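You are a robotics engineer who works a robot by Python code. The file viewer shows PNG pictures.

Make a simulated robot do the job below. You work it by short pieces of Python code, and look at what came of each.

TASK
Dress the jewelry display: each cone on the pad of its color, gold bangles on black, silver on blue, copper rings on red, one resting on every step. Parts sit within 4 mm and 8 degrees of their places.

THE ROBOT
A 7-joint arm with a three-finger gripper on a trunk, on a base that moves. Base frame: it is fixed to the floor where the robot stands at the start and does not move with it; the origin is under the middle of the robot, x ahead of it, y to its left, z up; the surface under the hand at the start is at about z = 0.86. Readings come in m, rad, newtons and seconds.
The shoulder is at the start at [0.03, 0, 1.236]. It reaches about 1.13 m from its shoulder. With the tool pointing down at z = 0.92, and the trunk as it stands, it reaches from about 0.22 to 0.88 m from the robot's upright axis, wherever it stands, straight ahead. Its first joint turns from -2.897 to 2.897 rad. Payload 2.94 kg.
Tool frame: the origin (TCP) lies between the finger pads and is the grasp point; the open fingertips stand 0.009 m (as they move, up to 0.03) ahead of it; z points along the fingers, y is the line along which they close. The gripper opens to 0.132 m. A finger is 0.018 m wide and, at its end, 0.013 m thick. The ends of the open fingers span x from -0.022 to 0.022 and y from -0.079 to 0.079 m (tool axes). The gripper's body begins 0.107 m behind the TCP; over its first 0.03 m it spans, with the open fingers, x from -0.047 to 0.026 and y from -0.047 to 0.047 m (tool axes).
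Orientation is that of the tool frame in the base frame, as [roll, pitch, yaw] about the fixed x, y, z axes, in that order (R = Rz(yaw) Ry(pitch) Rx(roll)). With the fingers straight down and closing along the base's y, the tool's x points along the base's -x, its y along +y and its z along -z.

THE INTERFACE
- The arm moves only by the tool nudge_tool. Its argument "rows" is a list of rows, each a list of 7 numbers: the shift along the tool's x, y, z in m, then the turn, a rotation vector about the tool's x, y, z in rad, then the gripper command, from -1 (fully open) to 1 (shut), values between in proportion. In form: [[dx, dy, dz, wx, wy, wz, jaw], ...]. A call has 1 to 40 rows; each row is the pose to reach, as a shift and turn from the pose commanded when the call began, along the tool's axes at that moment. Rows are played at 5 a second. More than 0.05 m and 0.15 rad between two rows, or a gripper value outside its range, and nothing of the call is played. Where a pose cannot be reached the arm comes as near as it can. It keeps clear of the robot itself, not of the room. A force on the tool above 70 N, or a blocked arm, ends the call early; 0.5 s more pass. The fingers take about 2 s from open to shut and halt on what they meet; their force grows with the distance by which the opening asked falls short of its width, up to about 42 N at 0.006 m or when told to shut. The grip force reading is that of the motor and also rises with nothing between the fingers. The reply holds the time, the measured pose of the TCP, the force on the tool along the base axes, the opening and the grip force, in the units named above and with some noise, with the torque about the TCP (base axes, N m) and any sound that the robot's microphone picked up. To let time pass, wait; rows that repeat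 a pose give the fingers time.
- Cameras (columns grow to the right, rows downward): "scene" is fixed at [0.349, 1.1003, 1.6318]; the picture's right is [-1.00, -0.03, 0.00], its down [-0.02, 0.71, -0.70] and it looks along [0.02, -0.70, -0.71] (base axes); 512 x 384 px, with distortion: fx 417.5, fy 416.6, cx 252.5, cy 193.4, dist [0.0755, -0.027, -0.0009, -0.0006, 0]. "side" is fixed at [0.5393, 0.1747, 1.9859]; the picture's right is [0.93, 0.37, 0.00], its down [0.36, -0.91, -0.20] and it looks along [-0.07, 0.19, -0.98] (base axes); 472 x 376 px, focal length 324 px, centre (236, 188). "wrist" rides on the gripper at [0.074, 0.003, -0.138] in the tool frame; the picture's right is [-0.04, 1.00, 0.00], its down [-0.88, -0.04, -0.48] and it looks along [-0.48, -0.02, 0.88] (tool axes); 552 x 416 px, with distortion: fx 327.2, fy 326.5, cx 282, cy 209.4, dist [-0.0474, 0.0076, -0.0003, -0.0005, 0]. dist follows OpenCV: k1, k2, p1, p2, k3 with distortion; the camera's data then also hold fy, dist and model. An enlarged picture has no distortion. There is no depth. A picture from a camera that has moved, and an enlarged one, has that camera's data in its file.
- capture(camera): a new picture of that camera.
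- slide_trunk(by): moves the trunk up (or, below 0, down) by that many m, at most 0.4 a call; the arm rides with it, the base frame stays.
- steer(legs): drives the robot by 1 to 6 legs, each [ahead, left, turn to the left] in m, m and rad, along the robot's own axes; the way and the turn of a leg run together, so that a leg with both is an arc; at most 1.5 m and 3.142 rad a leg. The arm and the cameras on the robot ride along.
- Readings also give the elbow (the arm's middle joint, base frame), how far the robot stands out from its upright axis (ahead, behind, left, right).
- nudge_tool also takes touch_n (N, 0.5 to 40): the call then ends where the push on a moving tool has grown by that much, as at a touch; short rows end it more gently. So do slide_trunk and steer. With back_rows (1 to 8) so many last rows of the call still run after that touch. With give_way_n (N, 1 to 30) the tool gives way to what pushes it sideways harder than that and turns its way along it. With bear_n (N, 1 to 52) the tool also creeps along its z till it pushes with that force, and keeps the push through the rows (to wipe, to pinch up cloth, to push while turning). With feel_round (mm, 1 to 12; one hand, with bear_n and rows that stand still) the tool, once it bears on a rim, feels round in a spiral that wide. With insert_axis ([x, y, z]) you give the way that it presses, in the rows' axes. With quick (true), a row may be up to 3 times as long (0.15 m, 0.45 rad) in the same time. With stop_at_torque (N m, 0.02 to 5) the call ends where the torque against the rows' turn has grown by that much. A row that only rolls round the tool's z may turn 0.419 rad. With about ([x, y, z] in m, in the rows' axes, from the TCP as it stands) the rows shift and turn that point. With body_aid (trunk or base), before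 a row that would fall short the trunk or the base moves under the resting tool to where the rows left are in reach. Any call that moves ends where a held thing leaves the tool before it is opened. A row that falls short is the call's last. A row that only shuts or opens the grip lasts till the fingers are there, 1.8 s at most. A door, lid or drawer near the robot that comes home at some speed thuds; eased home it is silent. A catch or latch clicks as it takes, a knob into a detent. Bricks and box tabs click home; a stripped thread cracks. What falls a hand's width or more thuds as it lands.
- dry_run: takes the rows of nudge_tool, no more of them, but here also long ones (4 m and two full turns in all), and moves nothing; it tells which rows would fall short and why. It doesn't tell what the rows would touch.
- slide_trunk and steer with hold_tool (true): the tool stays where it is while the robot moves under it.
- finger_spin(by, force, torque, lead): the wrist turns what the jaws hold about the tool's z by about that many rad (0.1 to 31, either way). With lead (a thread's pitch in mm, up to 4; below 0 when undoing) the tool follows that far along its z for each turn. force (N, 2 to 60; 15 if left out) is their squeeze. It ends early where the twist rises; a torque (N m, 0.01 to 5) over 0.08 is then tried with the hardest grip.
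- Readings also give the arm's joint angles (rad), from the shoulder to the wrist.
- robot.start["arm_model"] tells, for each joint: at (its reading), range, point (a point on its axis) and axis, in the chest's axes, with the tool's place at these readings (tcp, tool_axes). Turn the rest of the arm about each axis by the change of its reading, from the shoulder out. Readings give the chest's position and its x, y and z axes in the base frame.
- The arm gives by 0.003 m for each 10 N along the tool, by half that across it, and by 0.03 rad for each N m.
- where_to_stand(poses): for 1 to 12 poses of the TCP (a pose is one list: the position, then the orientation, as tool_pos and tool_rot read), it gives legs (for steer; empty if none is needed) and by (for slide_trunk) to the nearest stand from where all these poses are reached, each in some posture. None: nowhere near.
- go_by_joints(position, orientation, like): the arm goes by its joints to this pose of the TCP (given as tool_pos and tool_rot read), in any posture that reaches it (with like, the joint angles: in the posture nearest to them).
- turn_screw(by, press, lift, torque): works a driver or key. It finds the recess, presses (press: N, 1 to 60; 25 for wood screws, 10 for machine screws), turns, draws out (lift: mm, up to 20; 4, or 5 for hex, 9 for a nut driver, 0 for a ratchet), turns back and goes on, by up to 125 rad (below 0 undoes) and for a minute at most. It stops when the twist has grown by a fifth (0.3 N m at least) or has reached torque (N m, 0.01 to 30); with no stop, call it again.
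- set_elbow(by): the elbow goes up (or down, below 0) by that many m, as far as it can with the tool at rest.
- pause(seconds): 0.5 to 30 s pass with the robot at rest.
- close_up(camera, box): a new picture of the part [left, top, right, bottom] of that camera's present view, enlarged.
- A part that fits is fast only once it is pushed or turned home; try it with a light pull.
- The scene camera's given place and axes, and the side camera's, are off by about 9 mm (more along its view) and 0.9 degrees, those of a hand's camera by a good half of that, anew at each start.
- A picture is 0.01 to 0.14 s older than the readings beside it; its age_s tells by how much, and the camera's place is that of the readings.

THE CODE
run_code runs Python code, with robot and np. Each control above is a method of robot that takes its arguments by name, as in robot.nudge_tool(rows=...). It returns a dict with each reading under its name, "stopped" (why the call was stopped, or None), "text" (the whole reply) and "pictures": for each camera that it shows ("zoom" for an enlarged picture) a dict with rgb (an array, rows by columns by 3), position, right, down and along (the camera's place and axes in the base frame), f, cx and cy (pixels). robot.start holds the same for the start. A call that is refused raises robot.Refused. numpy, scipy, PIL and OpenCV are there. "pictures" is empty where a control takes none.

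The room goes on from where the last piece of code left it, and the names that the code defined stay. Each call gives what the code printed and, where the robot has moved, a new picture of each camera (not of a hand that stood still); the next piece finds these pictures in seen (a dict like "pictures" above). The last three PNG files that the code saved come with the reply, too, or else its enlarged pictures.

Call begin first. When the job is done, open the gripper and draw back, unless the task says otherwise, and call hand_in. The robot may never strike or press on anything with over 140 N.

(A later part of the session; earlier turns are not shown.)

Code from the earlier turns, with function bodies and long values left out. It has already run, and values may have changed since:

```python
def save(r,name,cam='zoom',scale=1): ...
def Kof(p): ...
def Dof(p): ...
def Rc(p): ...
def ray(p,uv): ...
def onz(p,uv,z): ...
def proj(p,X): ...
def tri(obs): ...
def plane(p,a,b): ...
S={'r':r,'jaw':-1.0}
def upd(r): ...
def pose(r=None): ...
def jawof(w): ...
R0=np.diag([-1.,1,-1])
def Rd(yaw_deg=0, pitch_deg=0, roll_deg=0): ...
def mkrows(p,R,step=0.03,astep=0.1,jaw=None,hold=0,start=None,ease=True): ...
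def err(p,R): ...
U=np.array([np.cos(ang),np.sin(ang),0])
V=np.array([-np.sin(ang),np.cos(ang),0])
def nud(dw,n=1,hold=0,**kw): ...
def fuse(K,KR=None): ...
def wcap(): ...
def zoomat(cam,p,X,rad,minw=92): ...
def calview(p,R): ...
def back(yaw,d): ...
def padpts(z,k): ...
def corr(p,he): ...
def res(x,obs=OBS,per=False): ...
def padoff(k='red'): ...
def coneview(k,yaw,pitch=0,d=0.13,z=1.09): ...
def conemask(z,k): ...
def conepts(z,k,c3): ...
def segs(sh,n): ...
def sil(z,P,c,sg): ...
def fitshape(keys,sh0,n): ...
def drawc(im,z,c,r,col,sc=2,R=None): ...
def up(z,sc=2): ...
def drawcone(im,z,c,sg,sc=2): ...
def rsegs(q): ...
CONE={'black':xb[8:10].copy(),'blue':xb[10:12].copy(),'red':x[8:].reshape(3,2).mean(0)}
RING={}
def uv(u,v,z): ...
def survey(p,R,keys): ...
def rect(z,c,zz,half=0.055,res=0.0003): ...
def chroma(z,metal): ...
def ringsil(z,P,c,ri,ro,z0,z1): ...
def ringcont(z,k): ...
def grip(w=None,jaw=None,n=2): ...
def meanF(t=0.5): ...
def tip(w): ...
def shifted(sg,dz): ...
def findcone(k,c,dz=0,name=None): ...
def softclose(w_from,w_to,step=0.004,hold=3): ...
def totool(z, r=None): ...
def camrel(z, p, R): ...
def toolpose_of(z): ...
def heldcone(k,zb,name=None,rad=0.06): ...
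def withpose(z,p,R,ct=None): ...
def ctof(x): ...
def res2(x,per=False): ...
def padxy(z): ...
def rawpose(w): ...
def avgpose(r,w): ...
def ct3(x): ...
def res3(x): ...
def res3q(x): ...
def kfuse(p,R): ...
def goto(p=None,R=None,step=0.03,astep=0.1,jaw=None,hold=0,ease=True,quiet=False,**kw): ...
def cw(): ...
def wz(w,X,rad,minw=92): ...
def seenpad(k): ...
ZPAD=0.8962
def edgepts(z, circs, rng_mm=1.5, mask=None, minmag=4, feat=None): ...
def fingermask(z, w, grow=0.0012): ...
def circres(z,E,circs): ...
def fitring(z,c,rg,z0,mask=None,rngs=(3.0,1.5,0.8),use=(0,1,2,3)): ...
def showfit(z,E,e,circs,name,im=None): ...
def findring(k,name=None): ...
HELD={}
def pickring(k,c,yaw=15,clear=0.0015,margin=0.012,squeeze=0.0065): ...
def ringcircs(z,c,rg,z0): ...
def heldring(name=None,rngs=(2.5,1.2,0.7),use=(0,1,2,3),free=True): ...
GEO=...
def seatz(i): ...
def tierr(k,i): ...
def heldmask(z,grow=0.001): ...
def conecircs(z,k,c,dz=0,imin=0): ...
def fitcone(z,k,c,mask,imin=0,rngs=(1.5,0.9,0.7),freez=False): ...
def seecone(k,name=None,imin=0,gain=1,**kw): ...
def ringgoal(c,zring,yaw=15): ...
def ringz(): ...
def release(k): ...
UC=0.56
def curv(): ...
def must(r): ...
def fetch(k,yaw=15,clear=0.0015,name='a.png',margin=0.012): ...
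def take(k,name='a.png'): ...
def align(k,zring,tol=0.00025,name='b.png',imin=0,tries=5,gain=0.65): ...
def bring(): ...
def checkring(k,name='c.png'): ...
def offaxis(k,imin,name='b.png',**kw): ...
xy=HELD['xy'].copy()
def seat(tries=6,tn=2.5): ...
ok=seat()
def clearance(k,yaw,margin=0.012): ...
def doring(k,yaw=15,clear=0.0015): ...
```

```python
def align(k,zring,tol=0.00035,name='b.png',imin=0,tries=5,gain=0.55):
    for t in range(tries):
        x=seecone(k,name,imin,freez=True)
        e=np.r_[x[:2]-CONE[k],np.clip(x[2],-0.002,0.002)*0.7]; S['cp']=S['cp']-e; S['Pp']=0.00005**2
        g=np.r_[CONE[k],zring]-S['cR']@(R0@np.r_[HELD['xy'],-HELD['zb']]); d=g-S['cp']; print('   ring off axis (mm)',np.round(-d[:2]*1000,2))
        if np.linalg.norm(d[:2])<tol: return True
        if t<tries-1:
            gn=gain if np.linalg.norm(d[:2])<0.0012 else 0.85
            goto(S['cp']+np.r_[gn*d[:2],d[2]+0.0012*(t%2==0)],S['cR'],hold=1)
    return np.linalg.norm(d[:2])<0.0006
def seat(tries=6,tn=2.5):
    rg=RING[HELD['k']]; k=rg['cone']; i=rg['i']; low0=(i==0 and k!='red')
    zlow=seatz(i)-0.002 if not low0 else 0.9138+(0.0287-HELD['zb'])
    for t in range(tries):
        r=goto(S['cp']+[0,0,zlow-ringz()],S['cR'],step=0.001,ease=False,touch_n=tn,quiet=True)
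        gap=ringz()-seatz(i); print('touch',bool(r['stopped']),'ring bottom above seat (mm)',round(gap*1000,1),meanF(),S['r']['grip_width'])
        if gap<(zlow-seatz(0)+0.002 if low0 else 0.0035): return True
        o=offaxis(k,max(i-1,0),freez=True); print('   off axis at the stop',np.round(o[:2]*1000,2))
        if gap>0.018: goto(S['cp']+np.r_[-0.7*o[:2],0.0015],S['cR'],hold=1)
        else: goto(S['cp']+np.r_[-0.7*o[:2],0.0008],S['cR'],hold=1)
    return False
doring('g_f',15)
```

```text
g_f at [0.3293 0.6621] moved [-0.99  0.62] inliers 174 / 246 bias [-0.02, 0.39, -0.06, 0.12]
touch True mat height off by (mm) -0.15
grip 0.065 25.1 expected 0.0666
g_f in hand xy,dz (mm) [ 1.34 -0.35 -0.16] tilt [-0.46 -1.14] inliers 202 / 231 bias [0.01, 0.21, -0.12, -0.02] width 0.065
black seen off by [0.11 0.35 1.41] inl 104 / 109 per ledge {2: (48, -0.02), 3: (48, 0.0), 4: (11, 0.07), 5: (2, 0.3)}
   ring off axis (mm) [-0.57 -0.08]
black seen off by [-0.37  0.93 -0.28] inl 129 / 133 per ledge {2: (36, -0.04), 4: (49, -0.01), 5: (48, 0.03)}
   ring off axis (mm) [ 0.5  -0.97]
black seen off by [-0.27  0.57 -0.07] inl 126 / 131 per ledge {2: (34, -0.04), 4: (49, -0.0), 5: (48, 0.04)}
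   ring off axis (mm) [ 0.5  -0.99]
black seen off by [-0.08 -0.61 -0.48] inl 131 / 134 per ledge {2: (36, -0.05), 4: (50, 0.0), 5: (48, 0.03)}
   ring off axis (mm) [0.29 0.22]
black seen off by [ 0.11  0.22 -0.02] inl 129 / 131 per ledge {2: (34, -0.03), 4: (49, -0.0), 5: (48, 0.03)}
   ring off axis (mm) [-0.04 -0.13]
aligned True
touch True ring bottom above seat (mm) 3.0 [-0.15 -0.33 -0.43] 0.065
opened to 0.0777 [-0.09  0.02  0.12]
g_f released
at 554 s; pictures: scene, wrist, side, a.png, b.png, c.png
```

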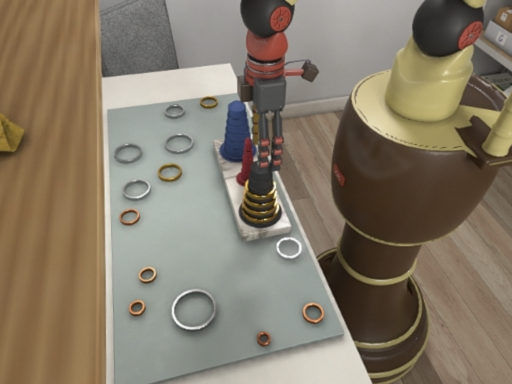

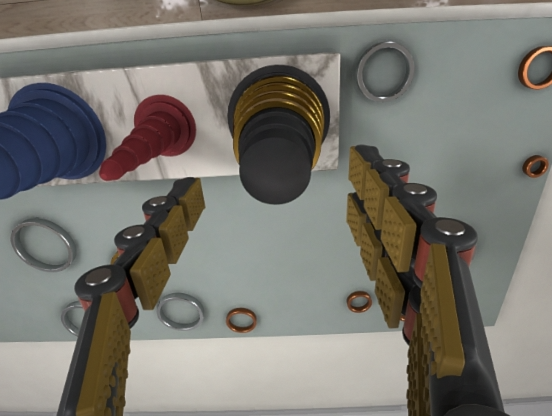

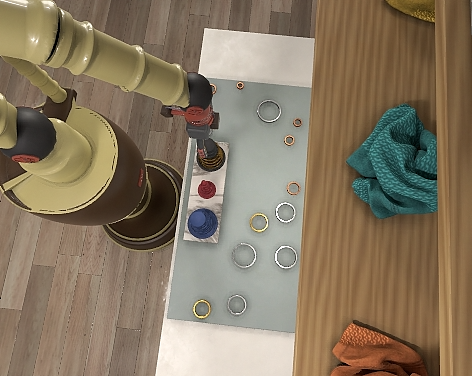

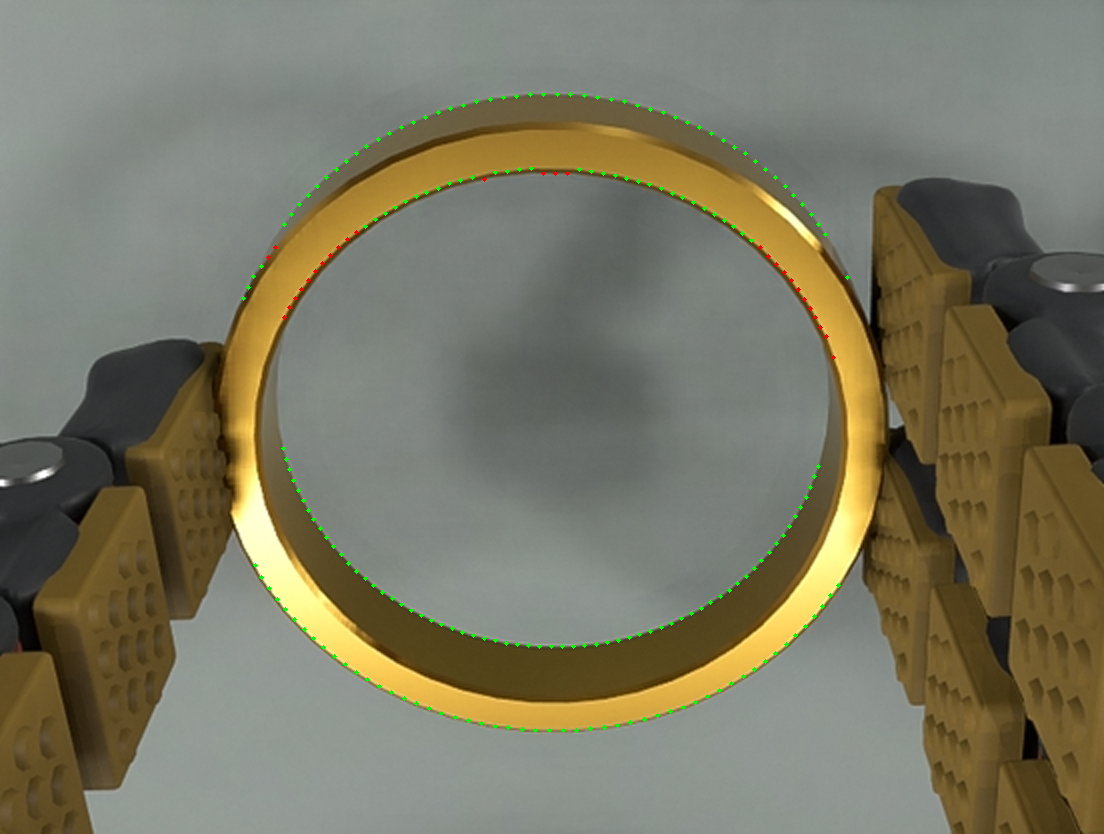

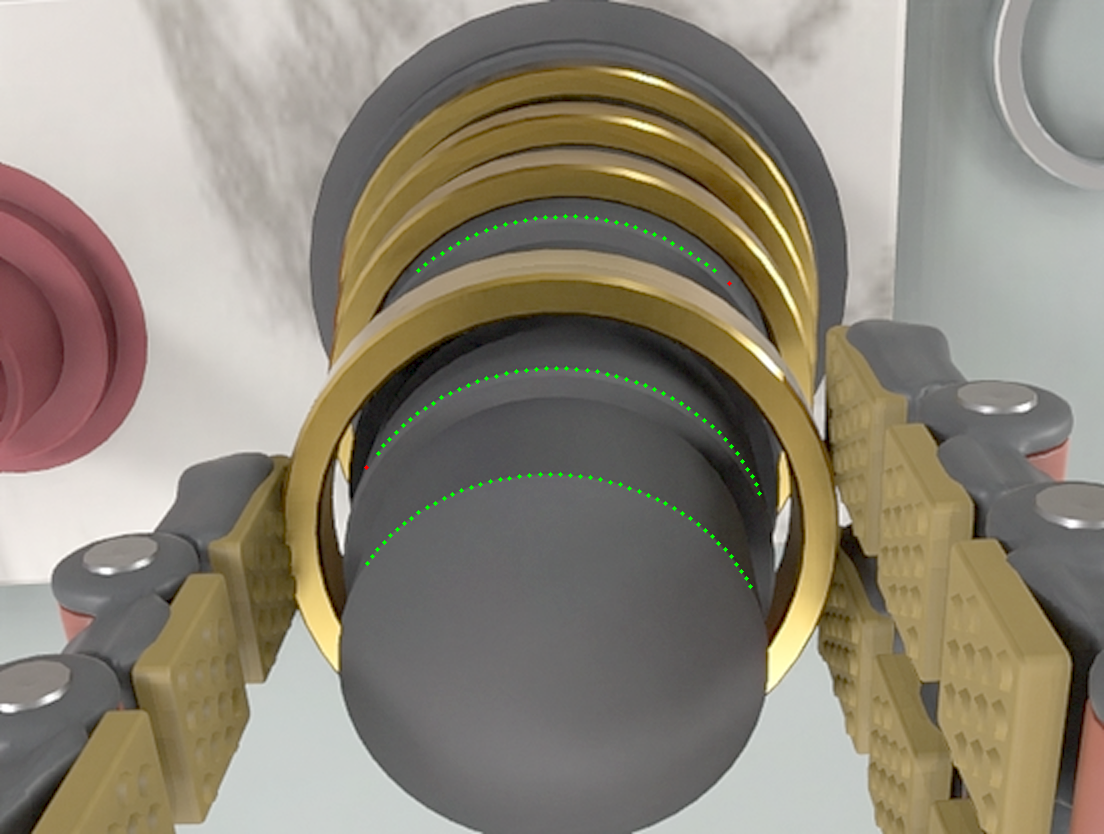

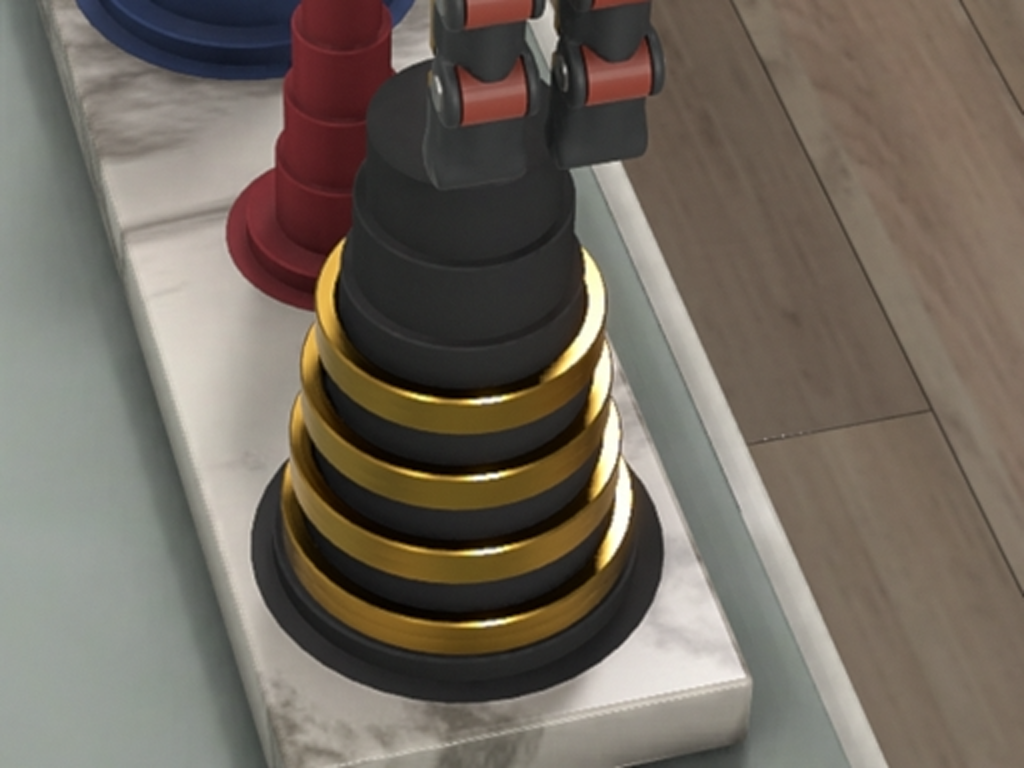

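```python
_seecone=seecone
def seecone(k,name=None,imin=0,gain=1,**kw):
    upd(robot.pause(seconds=0.5)); w=cw(); c=CONE[k]
    zc=np.clip(S['cp'][2]-0.03,ZPAD+0.03,seatz(GEO[k]['n'])-0.02)
    z=wz(w,np.r_[c,zc]+S['cR']@[0.004 if k=='red' else 0.012,0,0],0.036 if k=='red' else 0.05); S['z']=z
    mask=fingermask(z,S['r']['grip_width'])|heldmask(z)
    try: x,E,e=fitcone(z,k,c,mask,imin,**kw)
    except Exception as ex: print('fit failed',ex); S['fitok']=False; return np.r_[c,0]
    n=(np.abs(e)<0.3).sum()
    print(k,'seen off by',np.round((x-np.r_[c,0])*1000,2),'inl',n,'/',len(e),'per ledge',{int(i)+imin:(int((E[:,0]==i).sum()),round(float(np.median(e[E[:,0]==i])),2)) for i in np.unique(E[:,0])})
    im=up(z)
    if k=='black': im=(255*(im/255.)**0.55).astype(np.uint8)
    showfit(z,E,e,None,name,im); S['fitok']=n>=25 and n>0.6*len(e) and np.linalg.norm(x[:2]-c)<0.003
    if not S['fitok']: print('   fit not trusted'); return np.r_[c,0]
    return x
_seat=seat
def seat(tries=6,tn=2.5):
    rg=RING[HELD['k']]; k=rg['cone']; i=rg['i']; low0=(i==0 and k!='red')
    zlow=seatz(i)-0.002 if not low0 else 0.9138+(0.0287-HELD['zb'])
    for t in range(tries):
        r=goto(S['cp']+[0,0,zlow-ringz()],S['cR'],step=0.001,ease=False,touch_n=tn,quiet=True)
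        gap=ringz()-seatz(i); print('touch',bool(r['stopped']),'ring bottom above seat (mm)',round(gap*1000,1),meanF(),S['r']['grip_width'])
        if gap<(zlow-seatz(0)+0.002 if low0 else 0.0045): return True
        o=offaxis(k,max(i-1,0),freez=True); print('   off axis at the stop',np.round(o[:2]*1000,2))
        if gap>0.018: goto(S['cp']+np.r_[-0.7*o[:2],0.0015],S['cR'],hold=1)
        else: goto(S['cp']+np.r_[-0.7*o[:2],0.0008],S['cR'],hold=1)
    return False
doring('g_d',15)
```

```text
g_d at [0.5685 0.2918] moved [-1.67  0.6 ] inliers 170 / 245 bias [0.18, 0.51, 0.09, 0.09]
touch True mat height off by (mm) -0.49
grip 0.0606 40.2 expected 0.0606
g_d in hand xy,dz (mm) [ 1.48 -0.18  0.9 ] tilt [ 0.08 -1.42] inliers 232 / 237 bias [0.05, 0.1, -0.11, -0.06] width 0.0606
black seen off by [-0.96 -0.11  3.51] inl 89 / 93 per ledge {3: (47, -0.02), 4: (46, 0.01)}
   ring off axis (mm) [ 1.69 -0.34]
black seen off by [-0.23  0.88  1.65] inl 88 / 92 per ledge {3: (47, -0.03), 4: (45, 0.03)}
   ring off axis (mm) [ 0.51 -0.99]
black seen off by [-0.82 -0.11  0.29] inl 92 / 95 per ledge {3: (48, -0.03), 4: (47, 0.03)}
   ring off axis (mm) [ 1.06 -0.23]
black seen off by [ 0.46  0.76 -1.96] inl 80 / 80 per ledge {3: (31, -0.04), 5: (49, 0.04)}
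   ring off axis (mm) [-1.15 -1.08]
black seen off by [ 0.13 -0.44 -0.17] inl 85 / 86 per ledge {3: (37, -0.05), 5: (49, 0.04)}
   ring off axis (mm) [-0.33  0.3 ]
black seen off by [ 0.36 -0.36  0.2 ] inl 83 / 84 per ledge {3: (35, -0.03), 5: (49, 0.02)}
   ring off axis (mm) [-0.52  0.59]
black seen off by [ 0.39  0.35 -0.06] inl 81 / 83 per ledge {3: (33, -0.05), 5: (50, 0.03)}
   ring off axis (mm) [-0.66 -0.07]
black seen off by [-0.33 -0.17  0.29] inl 81 / 82 per ledge {3: (33, -0.03), 5: (49, 0.02)}
   ring off axis (mm) [0.07 0.19]
aligned True
touch True ring bottom above seat (mm) 1.5 [-0.13  0.22 -0.24] 0.0606
opened to 0.0716 [-0.08 -0.06  0.01]
g_d released
at 599 s; pictures: scene, wrist, side, a.png, b.png, c.png
```

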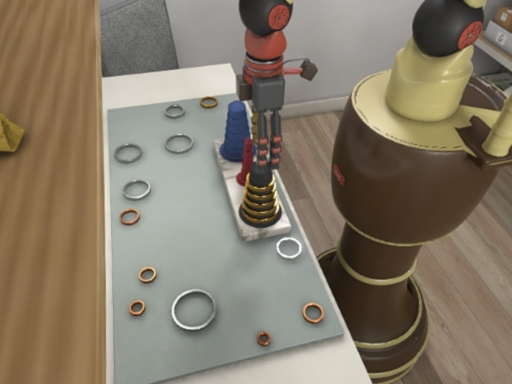

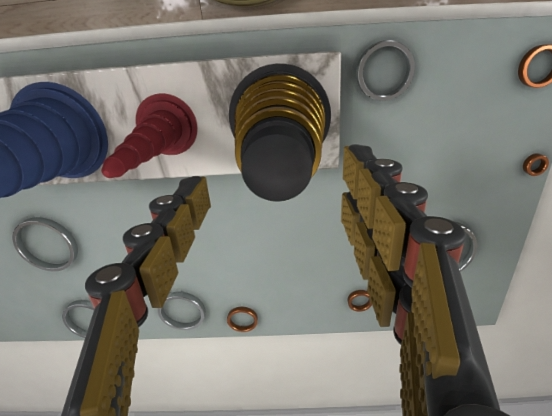

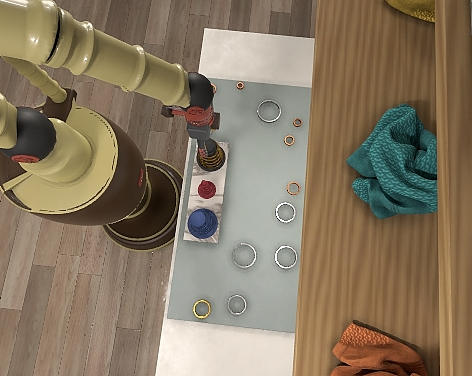

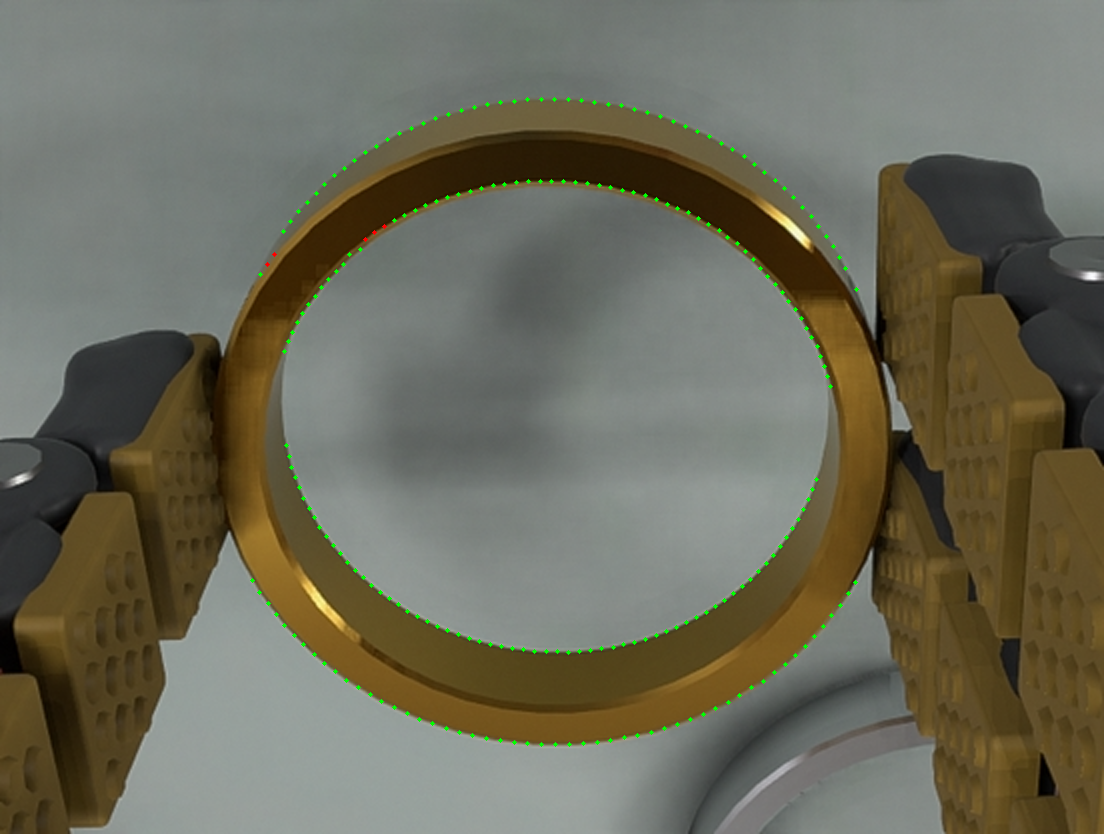

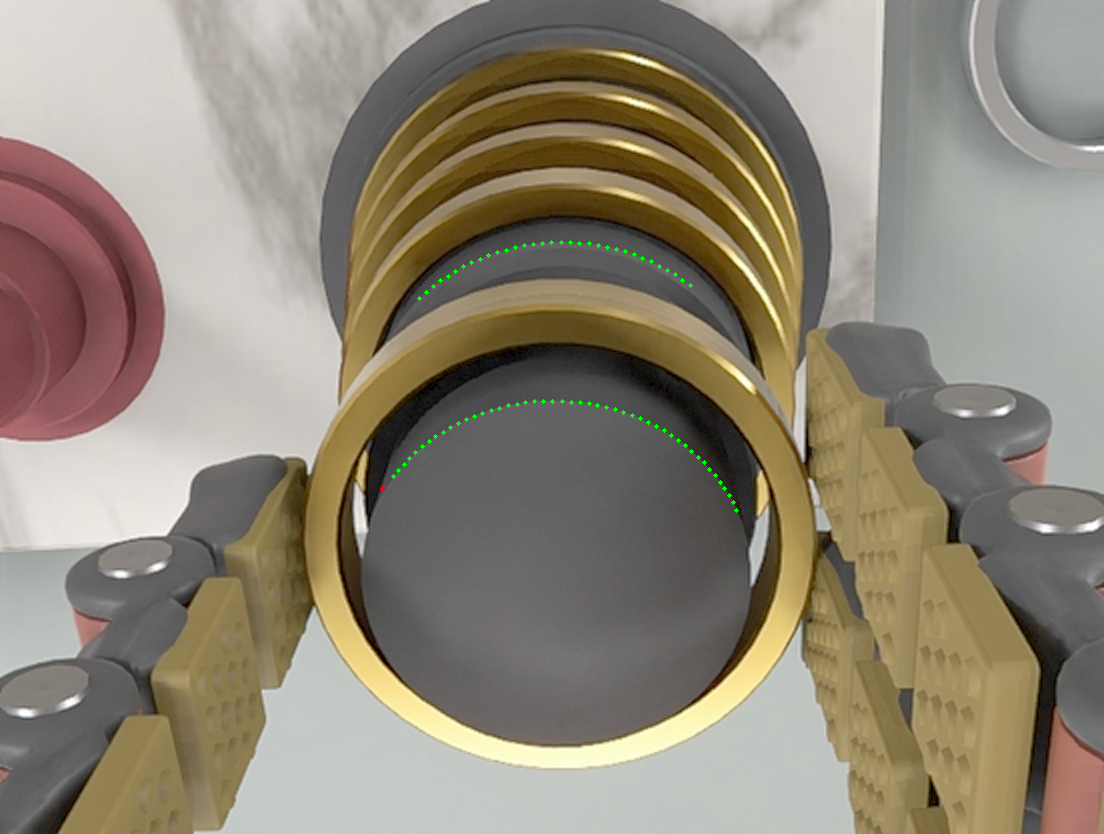

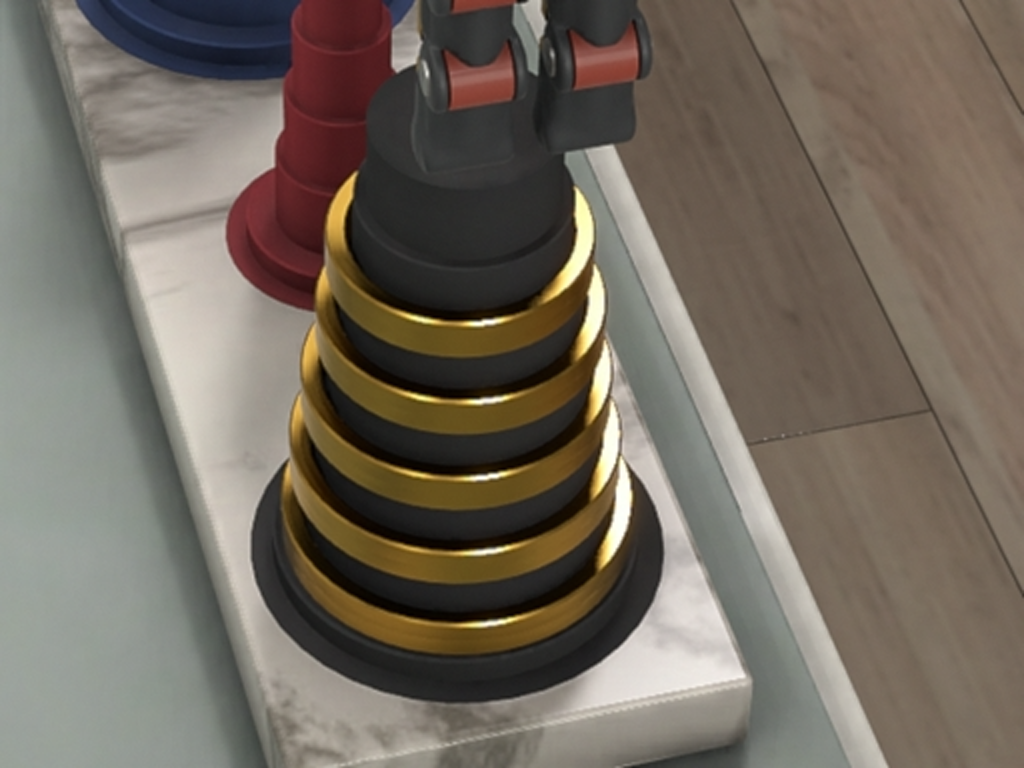

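```python
def align(k,zring,tol=0.00035,name='b.png',imin=0,tries=5,gain=0.55):
    fz=GEO[k]['n']-imin>=4
    for t in range(tries):
        x=seecone(k,name,imin,freez=fz)
        e=np.r_[x[:2]-CONE[k],np.clip(x[2],-0.0015,0.0015)*0.7]; S['cp']=S['cp']-e
        if S['fitok']: S['Pp']=0.00005**2
        g=np.r_[CONE[k],zring]-S['cR']@(R0@np.r_[HELD['xy'],-HELD['zb']]); d=g-S['cp']; print('   ring off axis (mm)',np.round(-d[:2]*1000,2))
        if np.linalg.norm(d[:2])<tol: return S['fitok']
        if t<tries-1:
            gn=gain if np.linalg.norm(d[:2])<0.0012 else 0.85
            goto(S['cp']+np.r_[gn*d[:2],d[2]+0.0012*(t%2==0)],S['cR'],hold=1)
    return np.linalg.norm(d[:2])<0.0006
def offaxis(k,imin,name='b.png',**kw):
    x=seecone(k,name,imin,freez=GEO[k]['n']-imin>=4); e=np.r_[x[:2]-CONE[k],x[2]]
    p=S['cp']-e+S['cR']@(R0@np.r_[HELD['xy'],-HELD['zb']]); return p-np.r_[CONE[k],0]
doring('g_b',15)
```

```text
g_b at [ 0.4957 -0.0351] moved [-1.47 -0.61] inliers 145 / 233 bias [0.03, 0.71, 0.32, 0.15]
touch True mat height off by (mm) -2.21
grip 0.054 38.7 expected 0.0546
g_b in hand xy,dz (mm) [ 0.84 -0.14  1.61] tilt [-0.41 -0.94] inliers 218 / 234 bias [0.01, 0.12, -0.08, 0.02] width 0.054
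black seen off by [-0.31  0.88  0.  ] inl 43 / 47 per ledge {4: (47, 0.01)}
   ring off axis (mm) [-0.78  0.4 ]
black seen off by [-0.57  0.22  0.  ] inl 65 / 69 per ledge {4: (47, 0.01), 5: (22, -0.01)}
   ring off axis (mm) [0.27 0.01]
black seen off by [-0.37 -0.06  0.  ] inl 39 / 39 per ledge {4: (39, -0.0)}
   ring off axis (mm) [0.62 0.16]
black seen off by [-0.34  0.55  0.  ] inl 40 / 40 per ledge {4: (40, 0.01)}
   ring off axis (mm) [ 0.62 -0.46]
black seen off by [0.19 0.71 0.  ] inl 37 / 37 per ledge {4: (37, -0.0)}
   ring off axis (mm) [ 0.12 -0.91]
black seen off by [ 0.15 -0.15  0.  ] inl 38 / 38 per ledge {4: (38, 0.0)}
   ring off axis (mm) [-0.12 -0.24]
aligned True
touch True ring bottom above seat (mm) 1.0 [-0.05 -1.49 -1.25] 0.054
opened to 0.0662 [-0.46 -0.32 -0.46]
g_b released
at 646 s; pictures: scene, wrist, side, a.png, b.png, c.png
```

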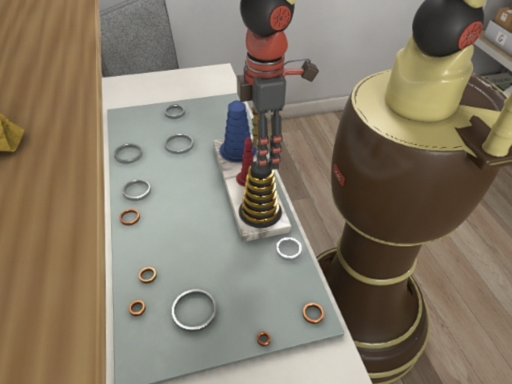

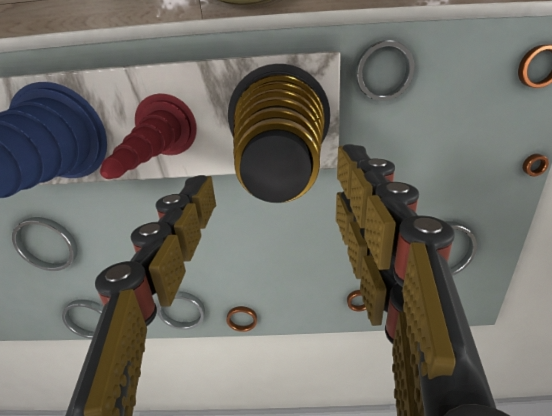

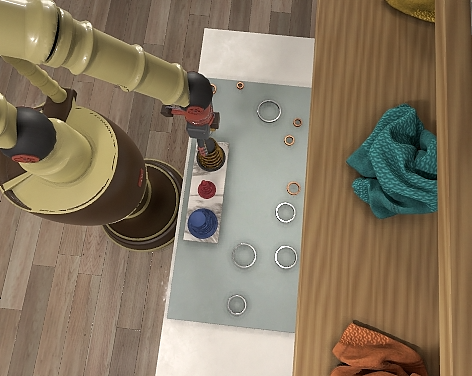

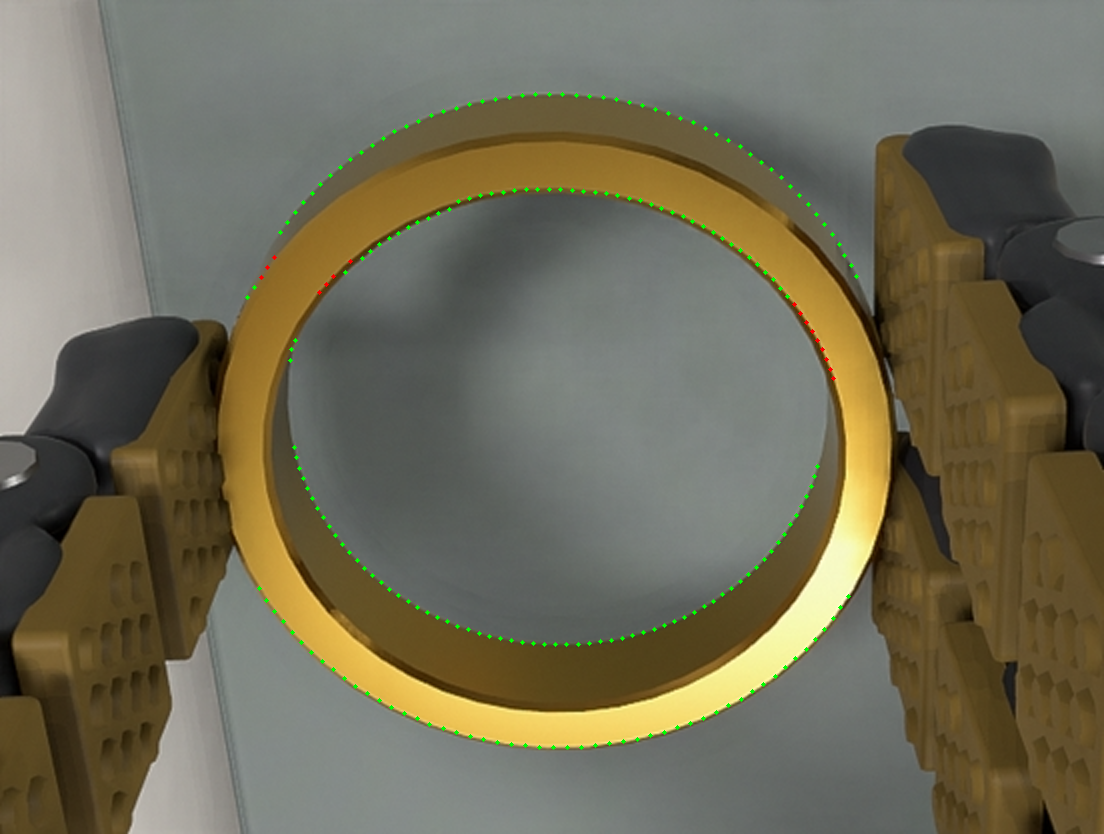

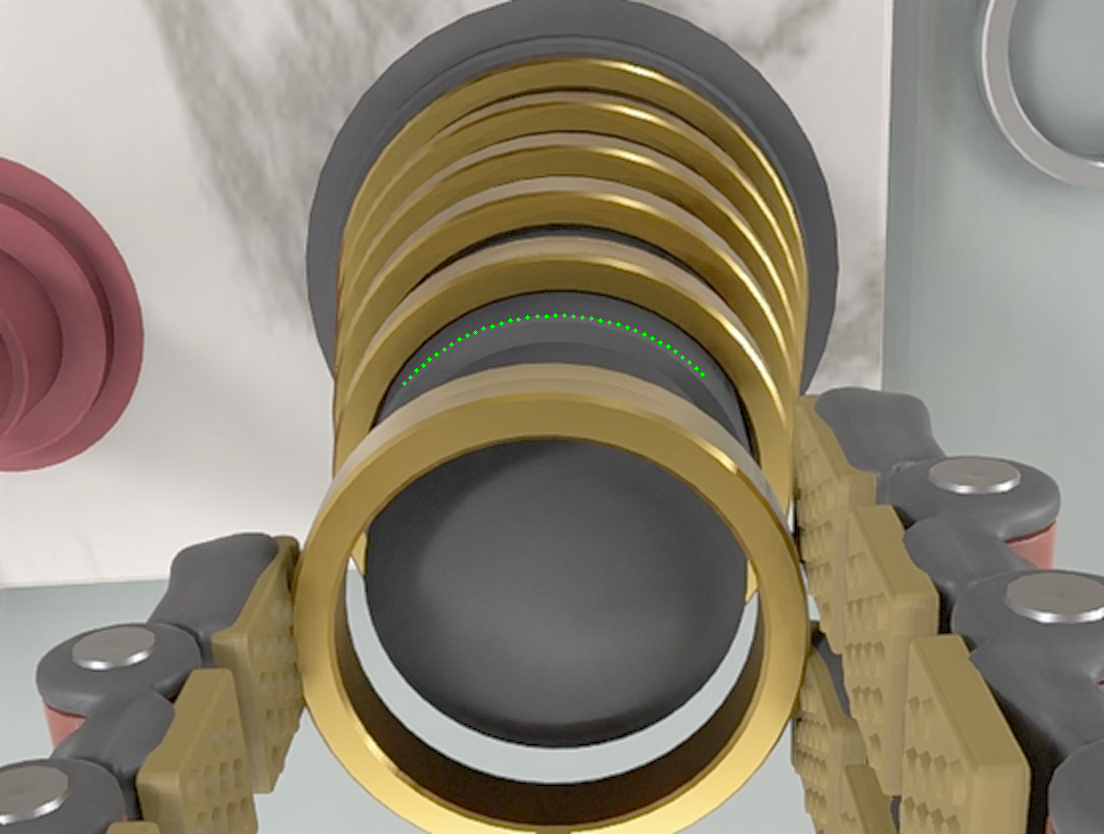

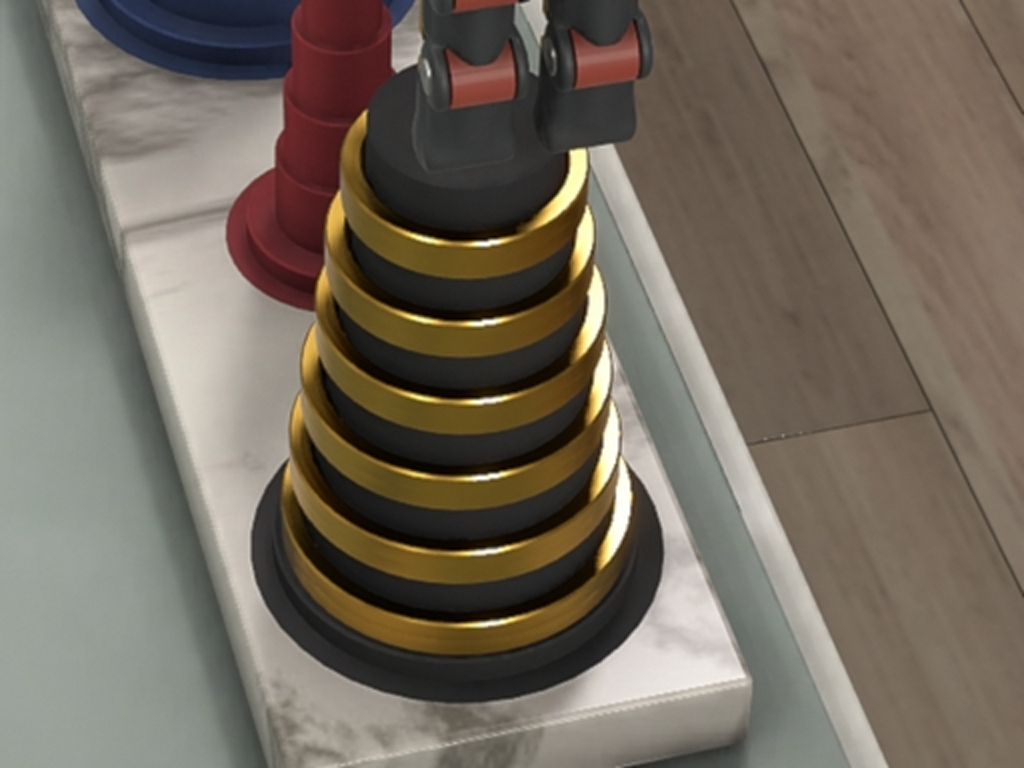

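```python
fetch('s_f',15,0.003)
```

```text
s_f at [0.4606 0.6839] moved [-0.41 -0.21] inliers 90 / 128 bias [0.16, 0.14]
at 652 s; pictures: scene, wrist, side, a.png
```

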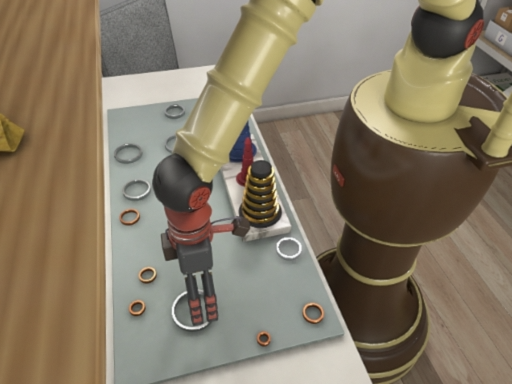

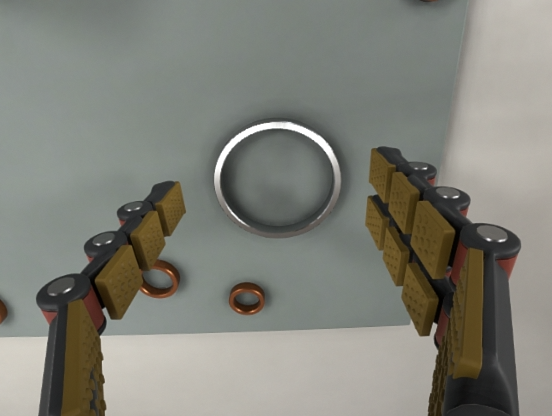

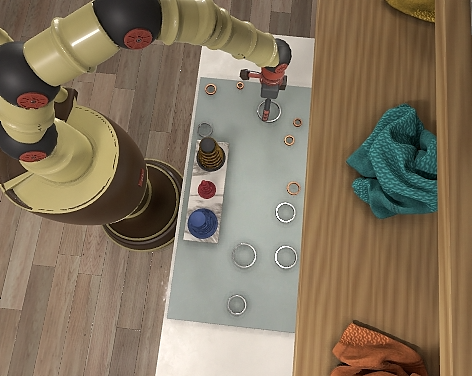

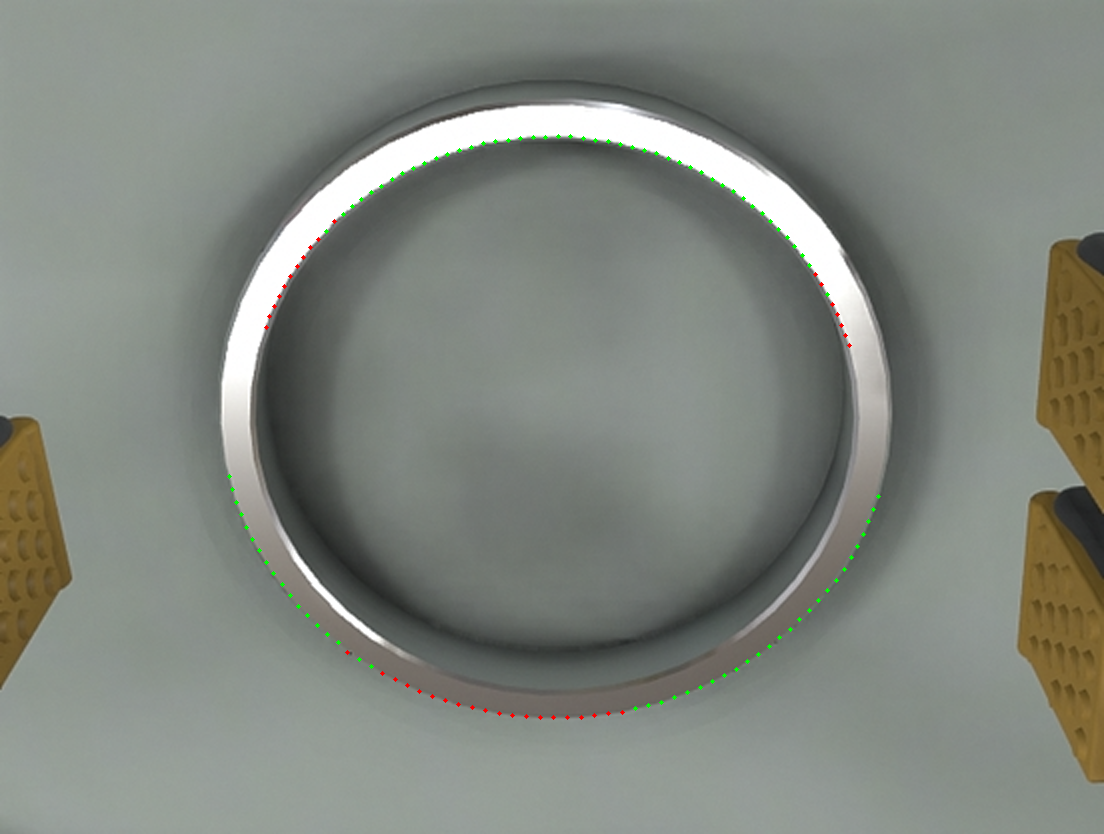

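```python
x=take('s_f')
```

```text
touch True mat height off by (mm) -1.48
grip 0.084 31.4 expected 0.0846
s_f in hand xy,dz (mm) [ 0.85 -0.31  1.8 ] tilt [0.18 0.01] inliers 176 / 234 bias [0.11, 0.09, -0.49, -0.09] width 0.084
at 662 s; pictures: scene, wrist, side, a.png
```

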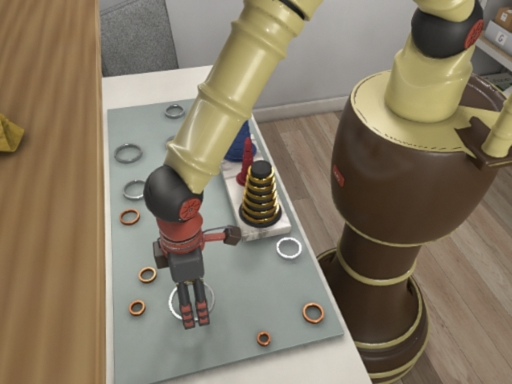

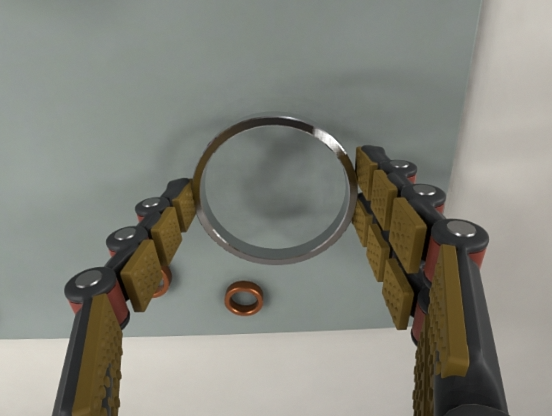

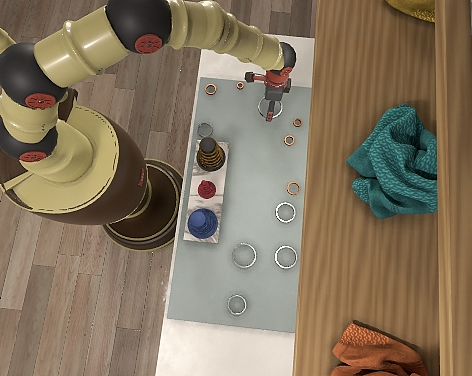

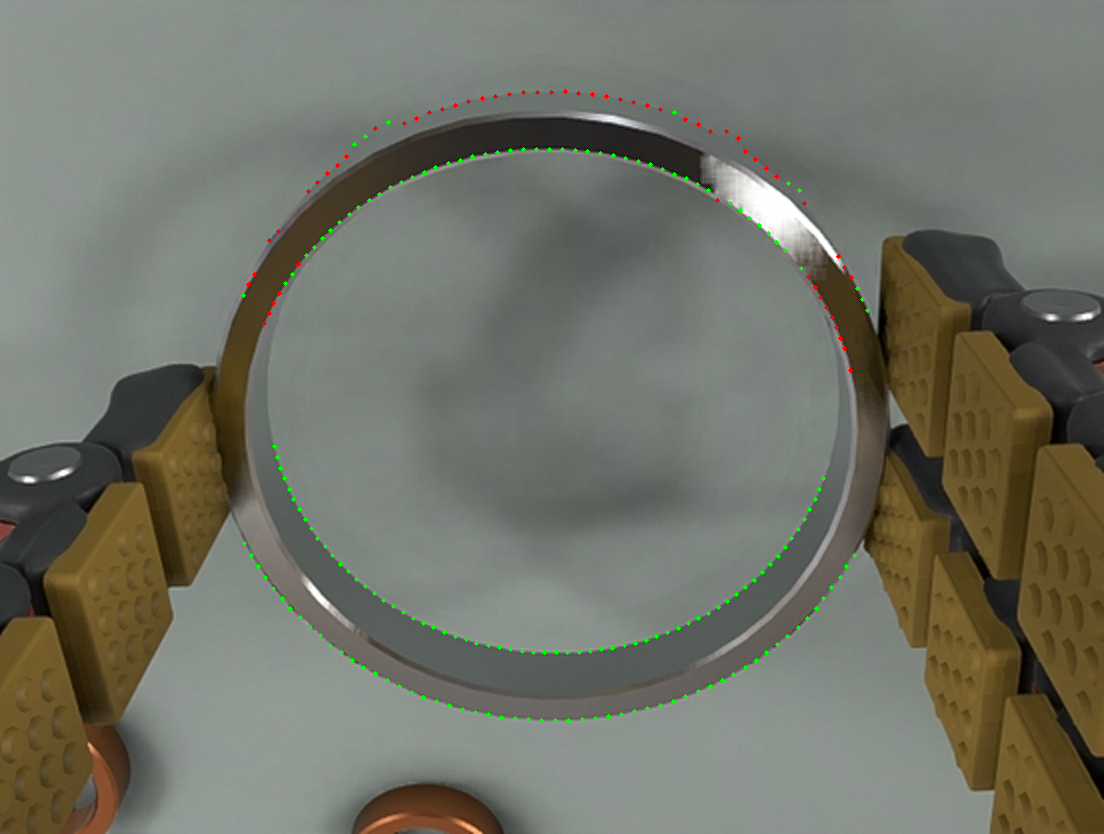

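```python
heldring('a.png',use=(0,2,3))
vc=np.r_[CONE['blue'],0]@V
must(goto(uv(UC,curv(),0.98),S['cR'],step=0.025))
must(goto(uv(UC-0.01,vc,1.095),Rd(15),step=0.03))
must(goto(ringgoal(CONE['blue'],1.06),Rd(15),step=0.02))
heldring('b.png',use=(0,2,3)); heldring('c.png',use=(0,1,2,3))
```

```text
s_f in hand xy,dz (mm) [ 1.45 -0.32  1.26] tilt [0.13 0.46] inliers 155 / 166 bias [0.13, -0.02, -0.07] width 0.084
s_f in hand xy,dz (mm) [ 1.57 -0.3   0.9 ] tilt [0.05 0.04] inliers 164 / 173 bias [0.09, 0.0, -0.04] width 0.084
s_f in hand xy,dz (mm) [ 1.55 -0.29  1.  ] tilt [0.03 0.2 ] inliers 207 / 226 bias [0.08, -0.01, 0.01, -0.04] width 0.084
at 672 s; pictures: scene, wrist, side, a.png, b.png, c.png
```

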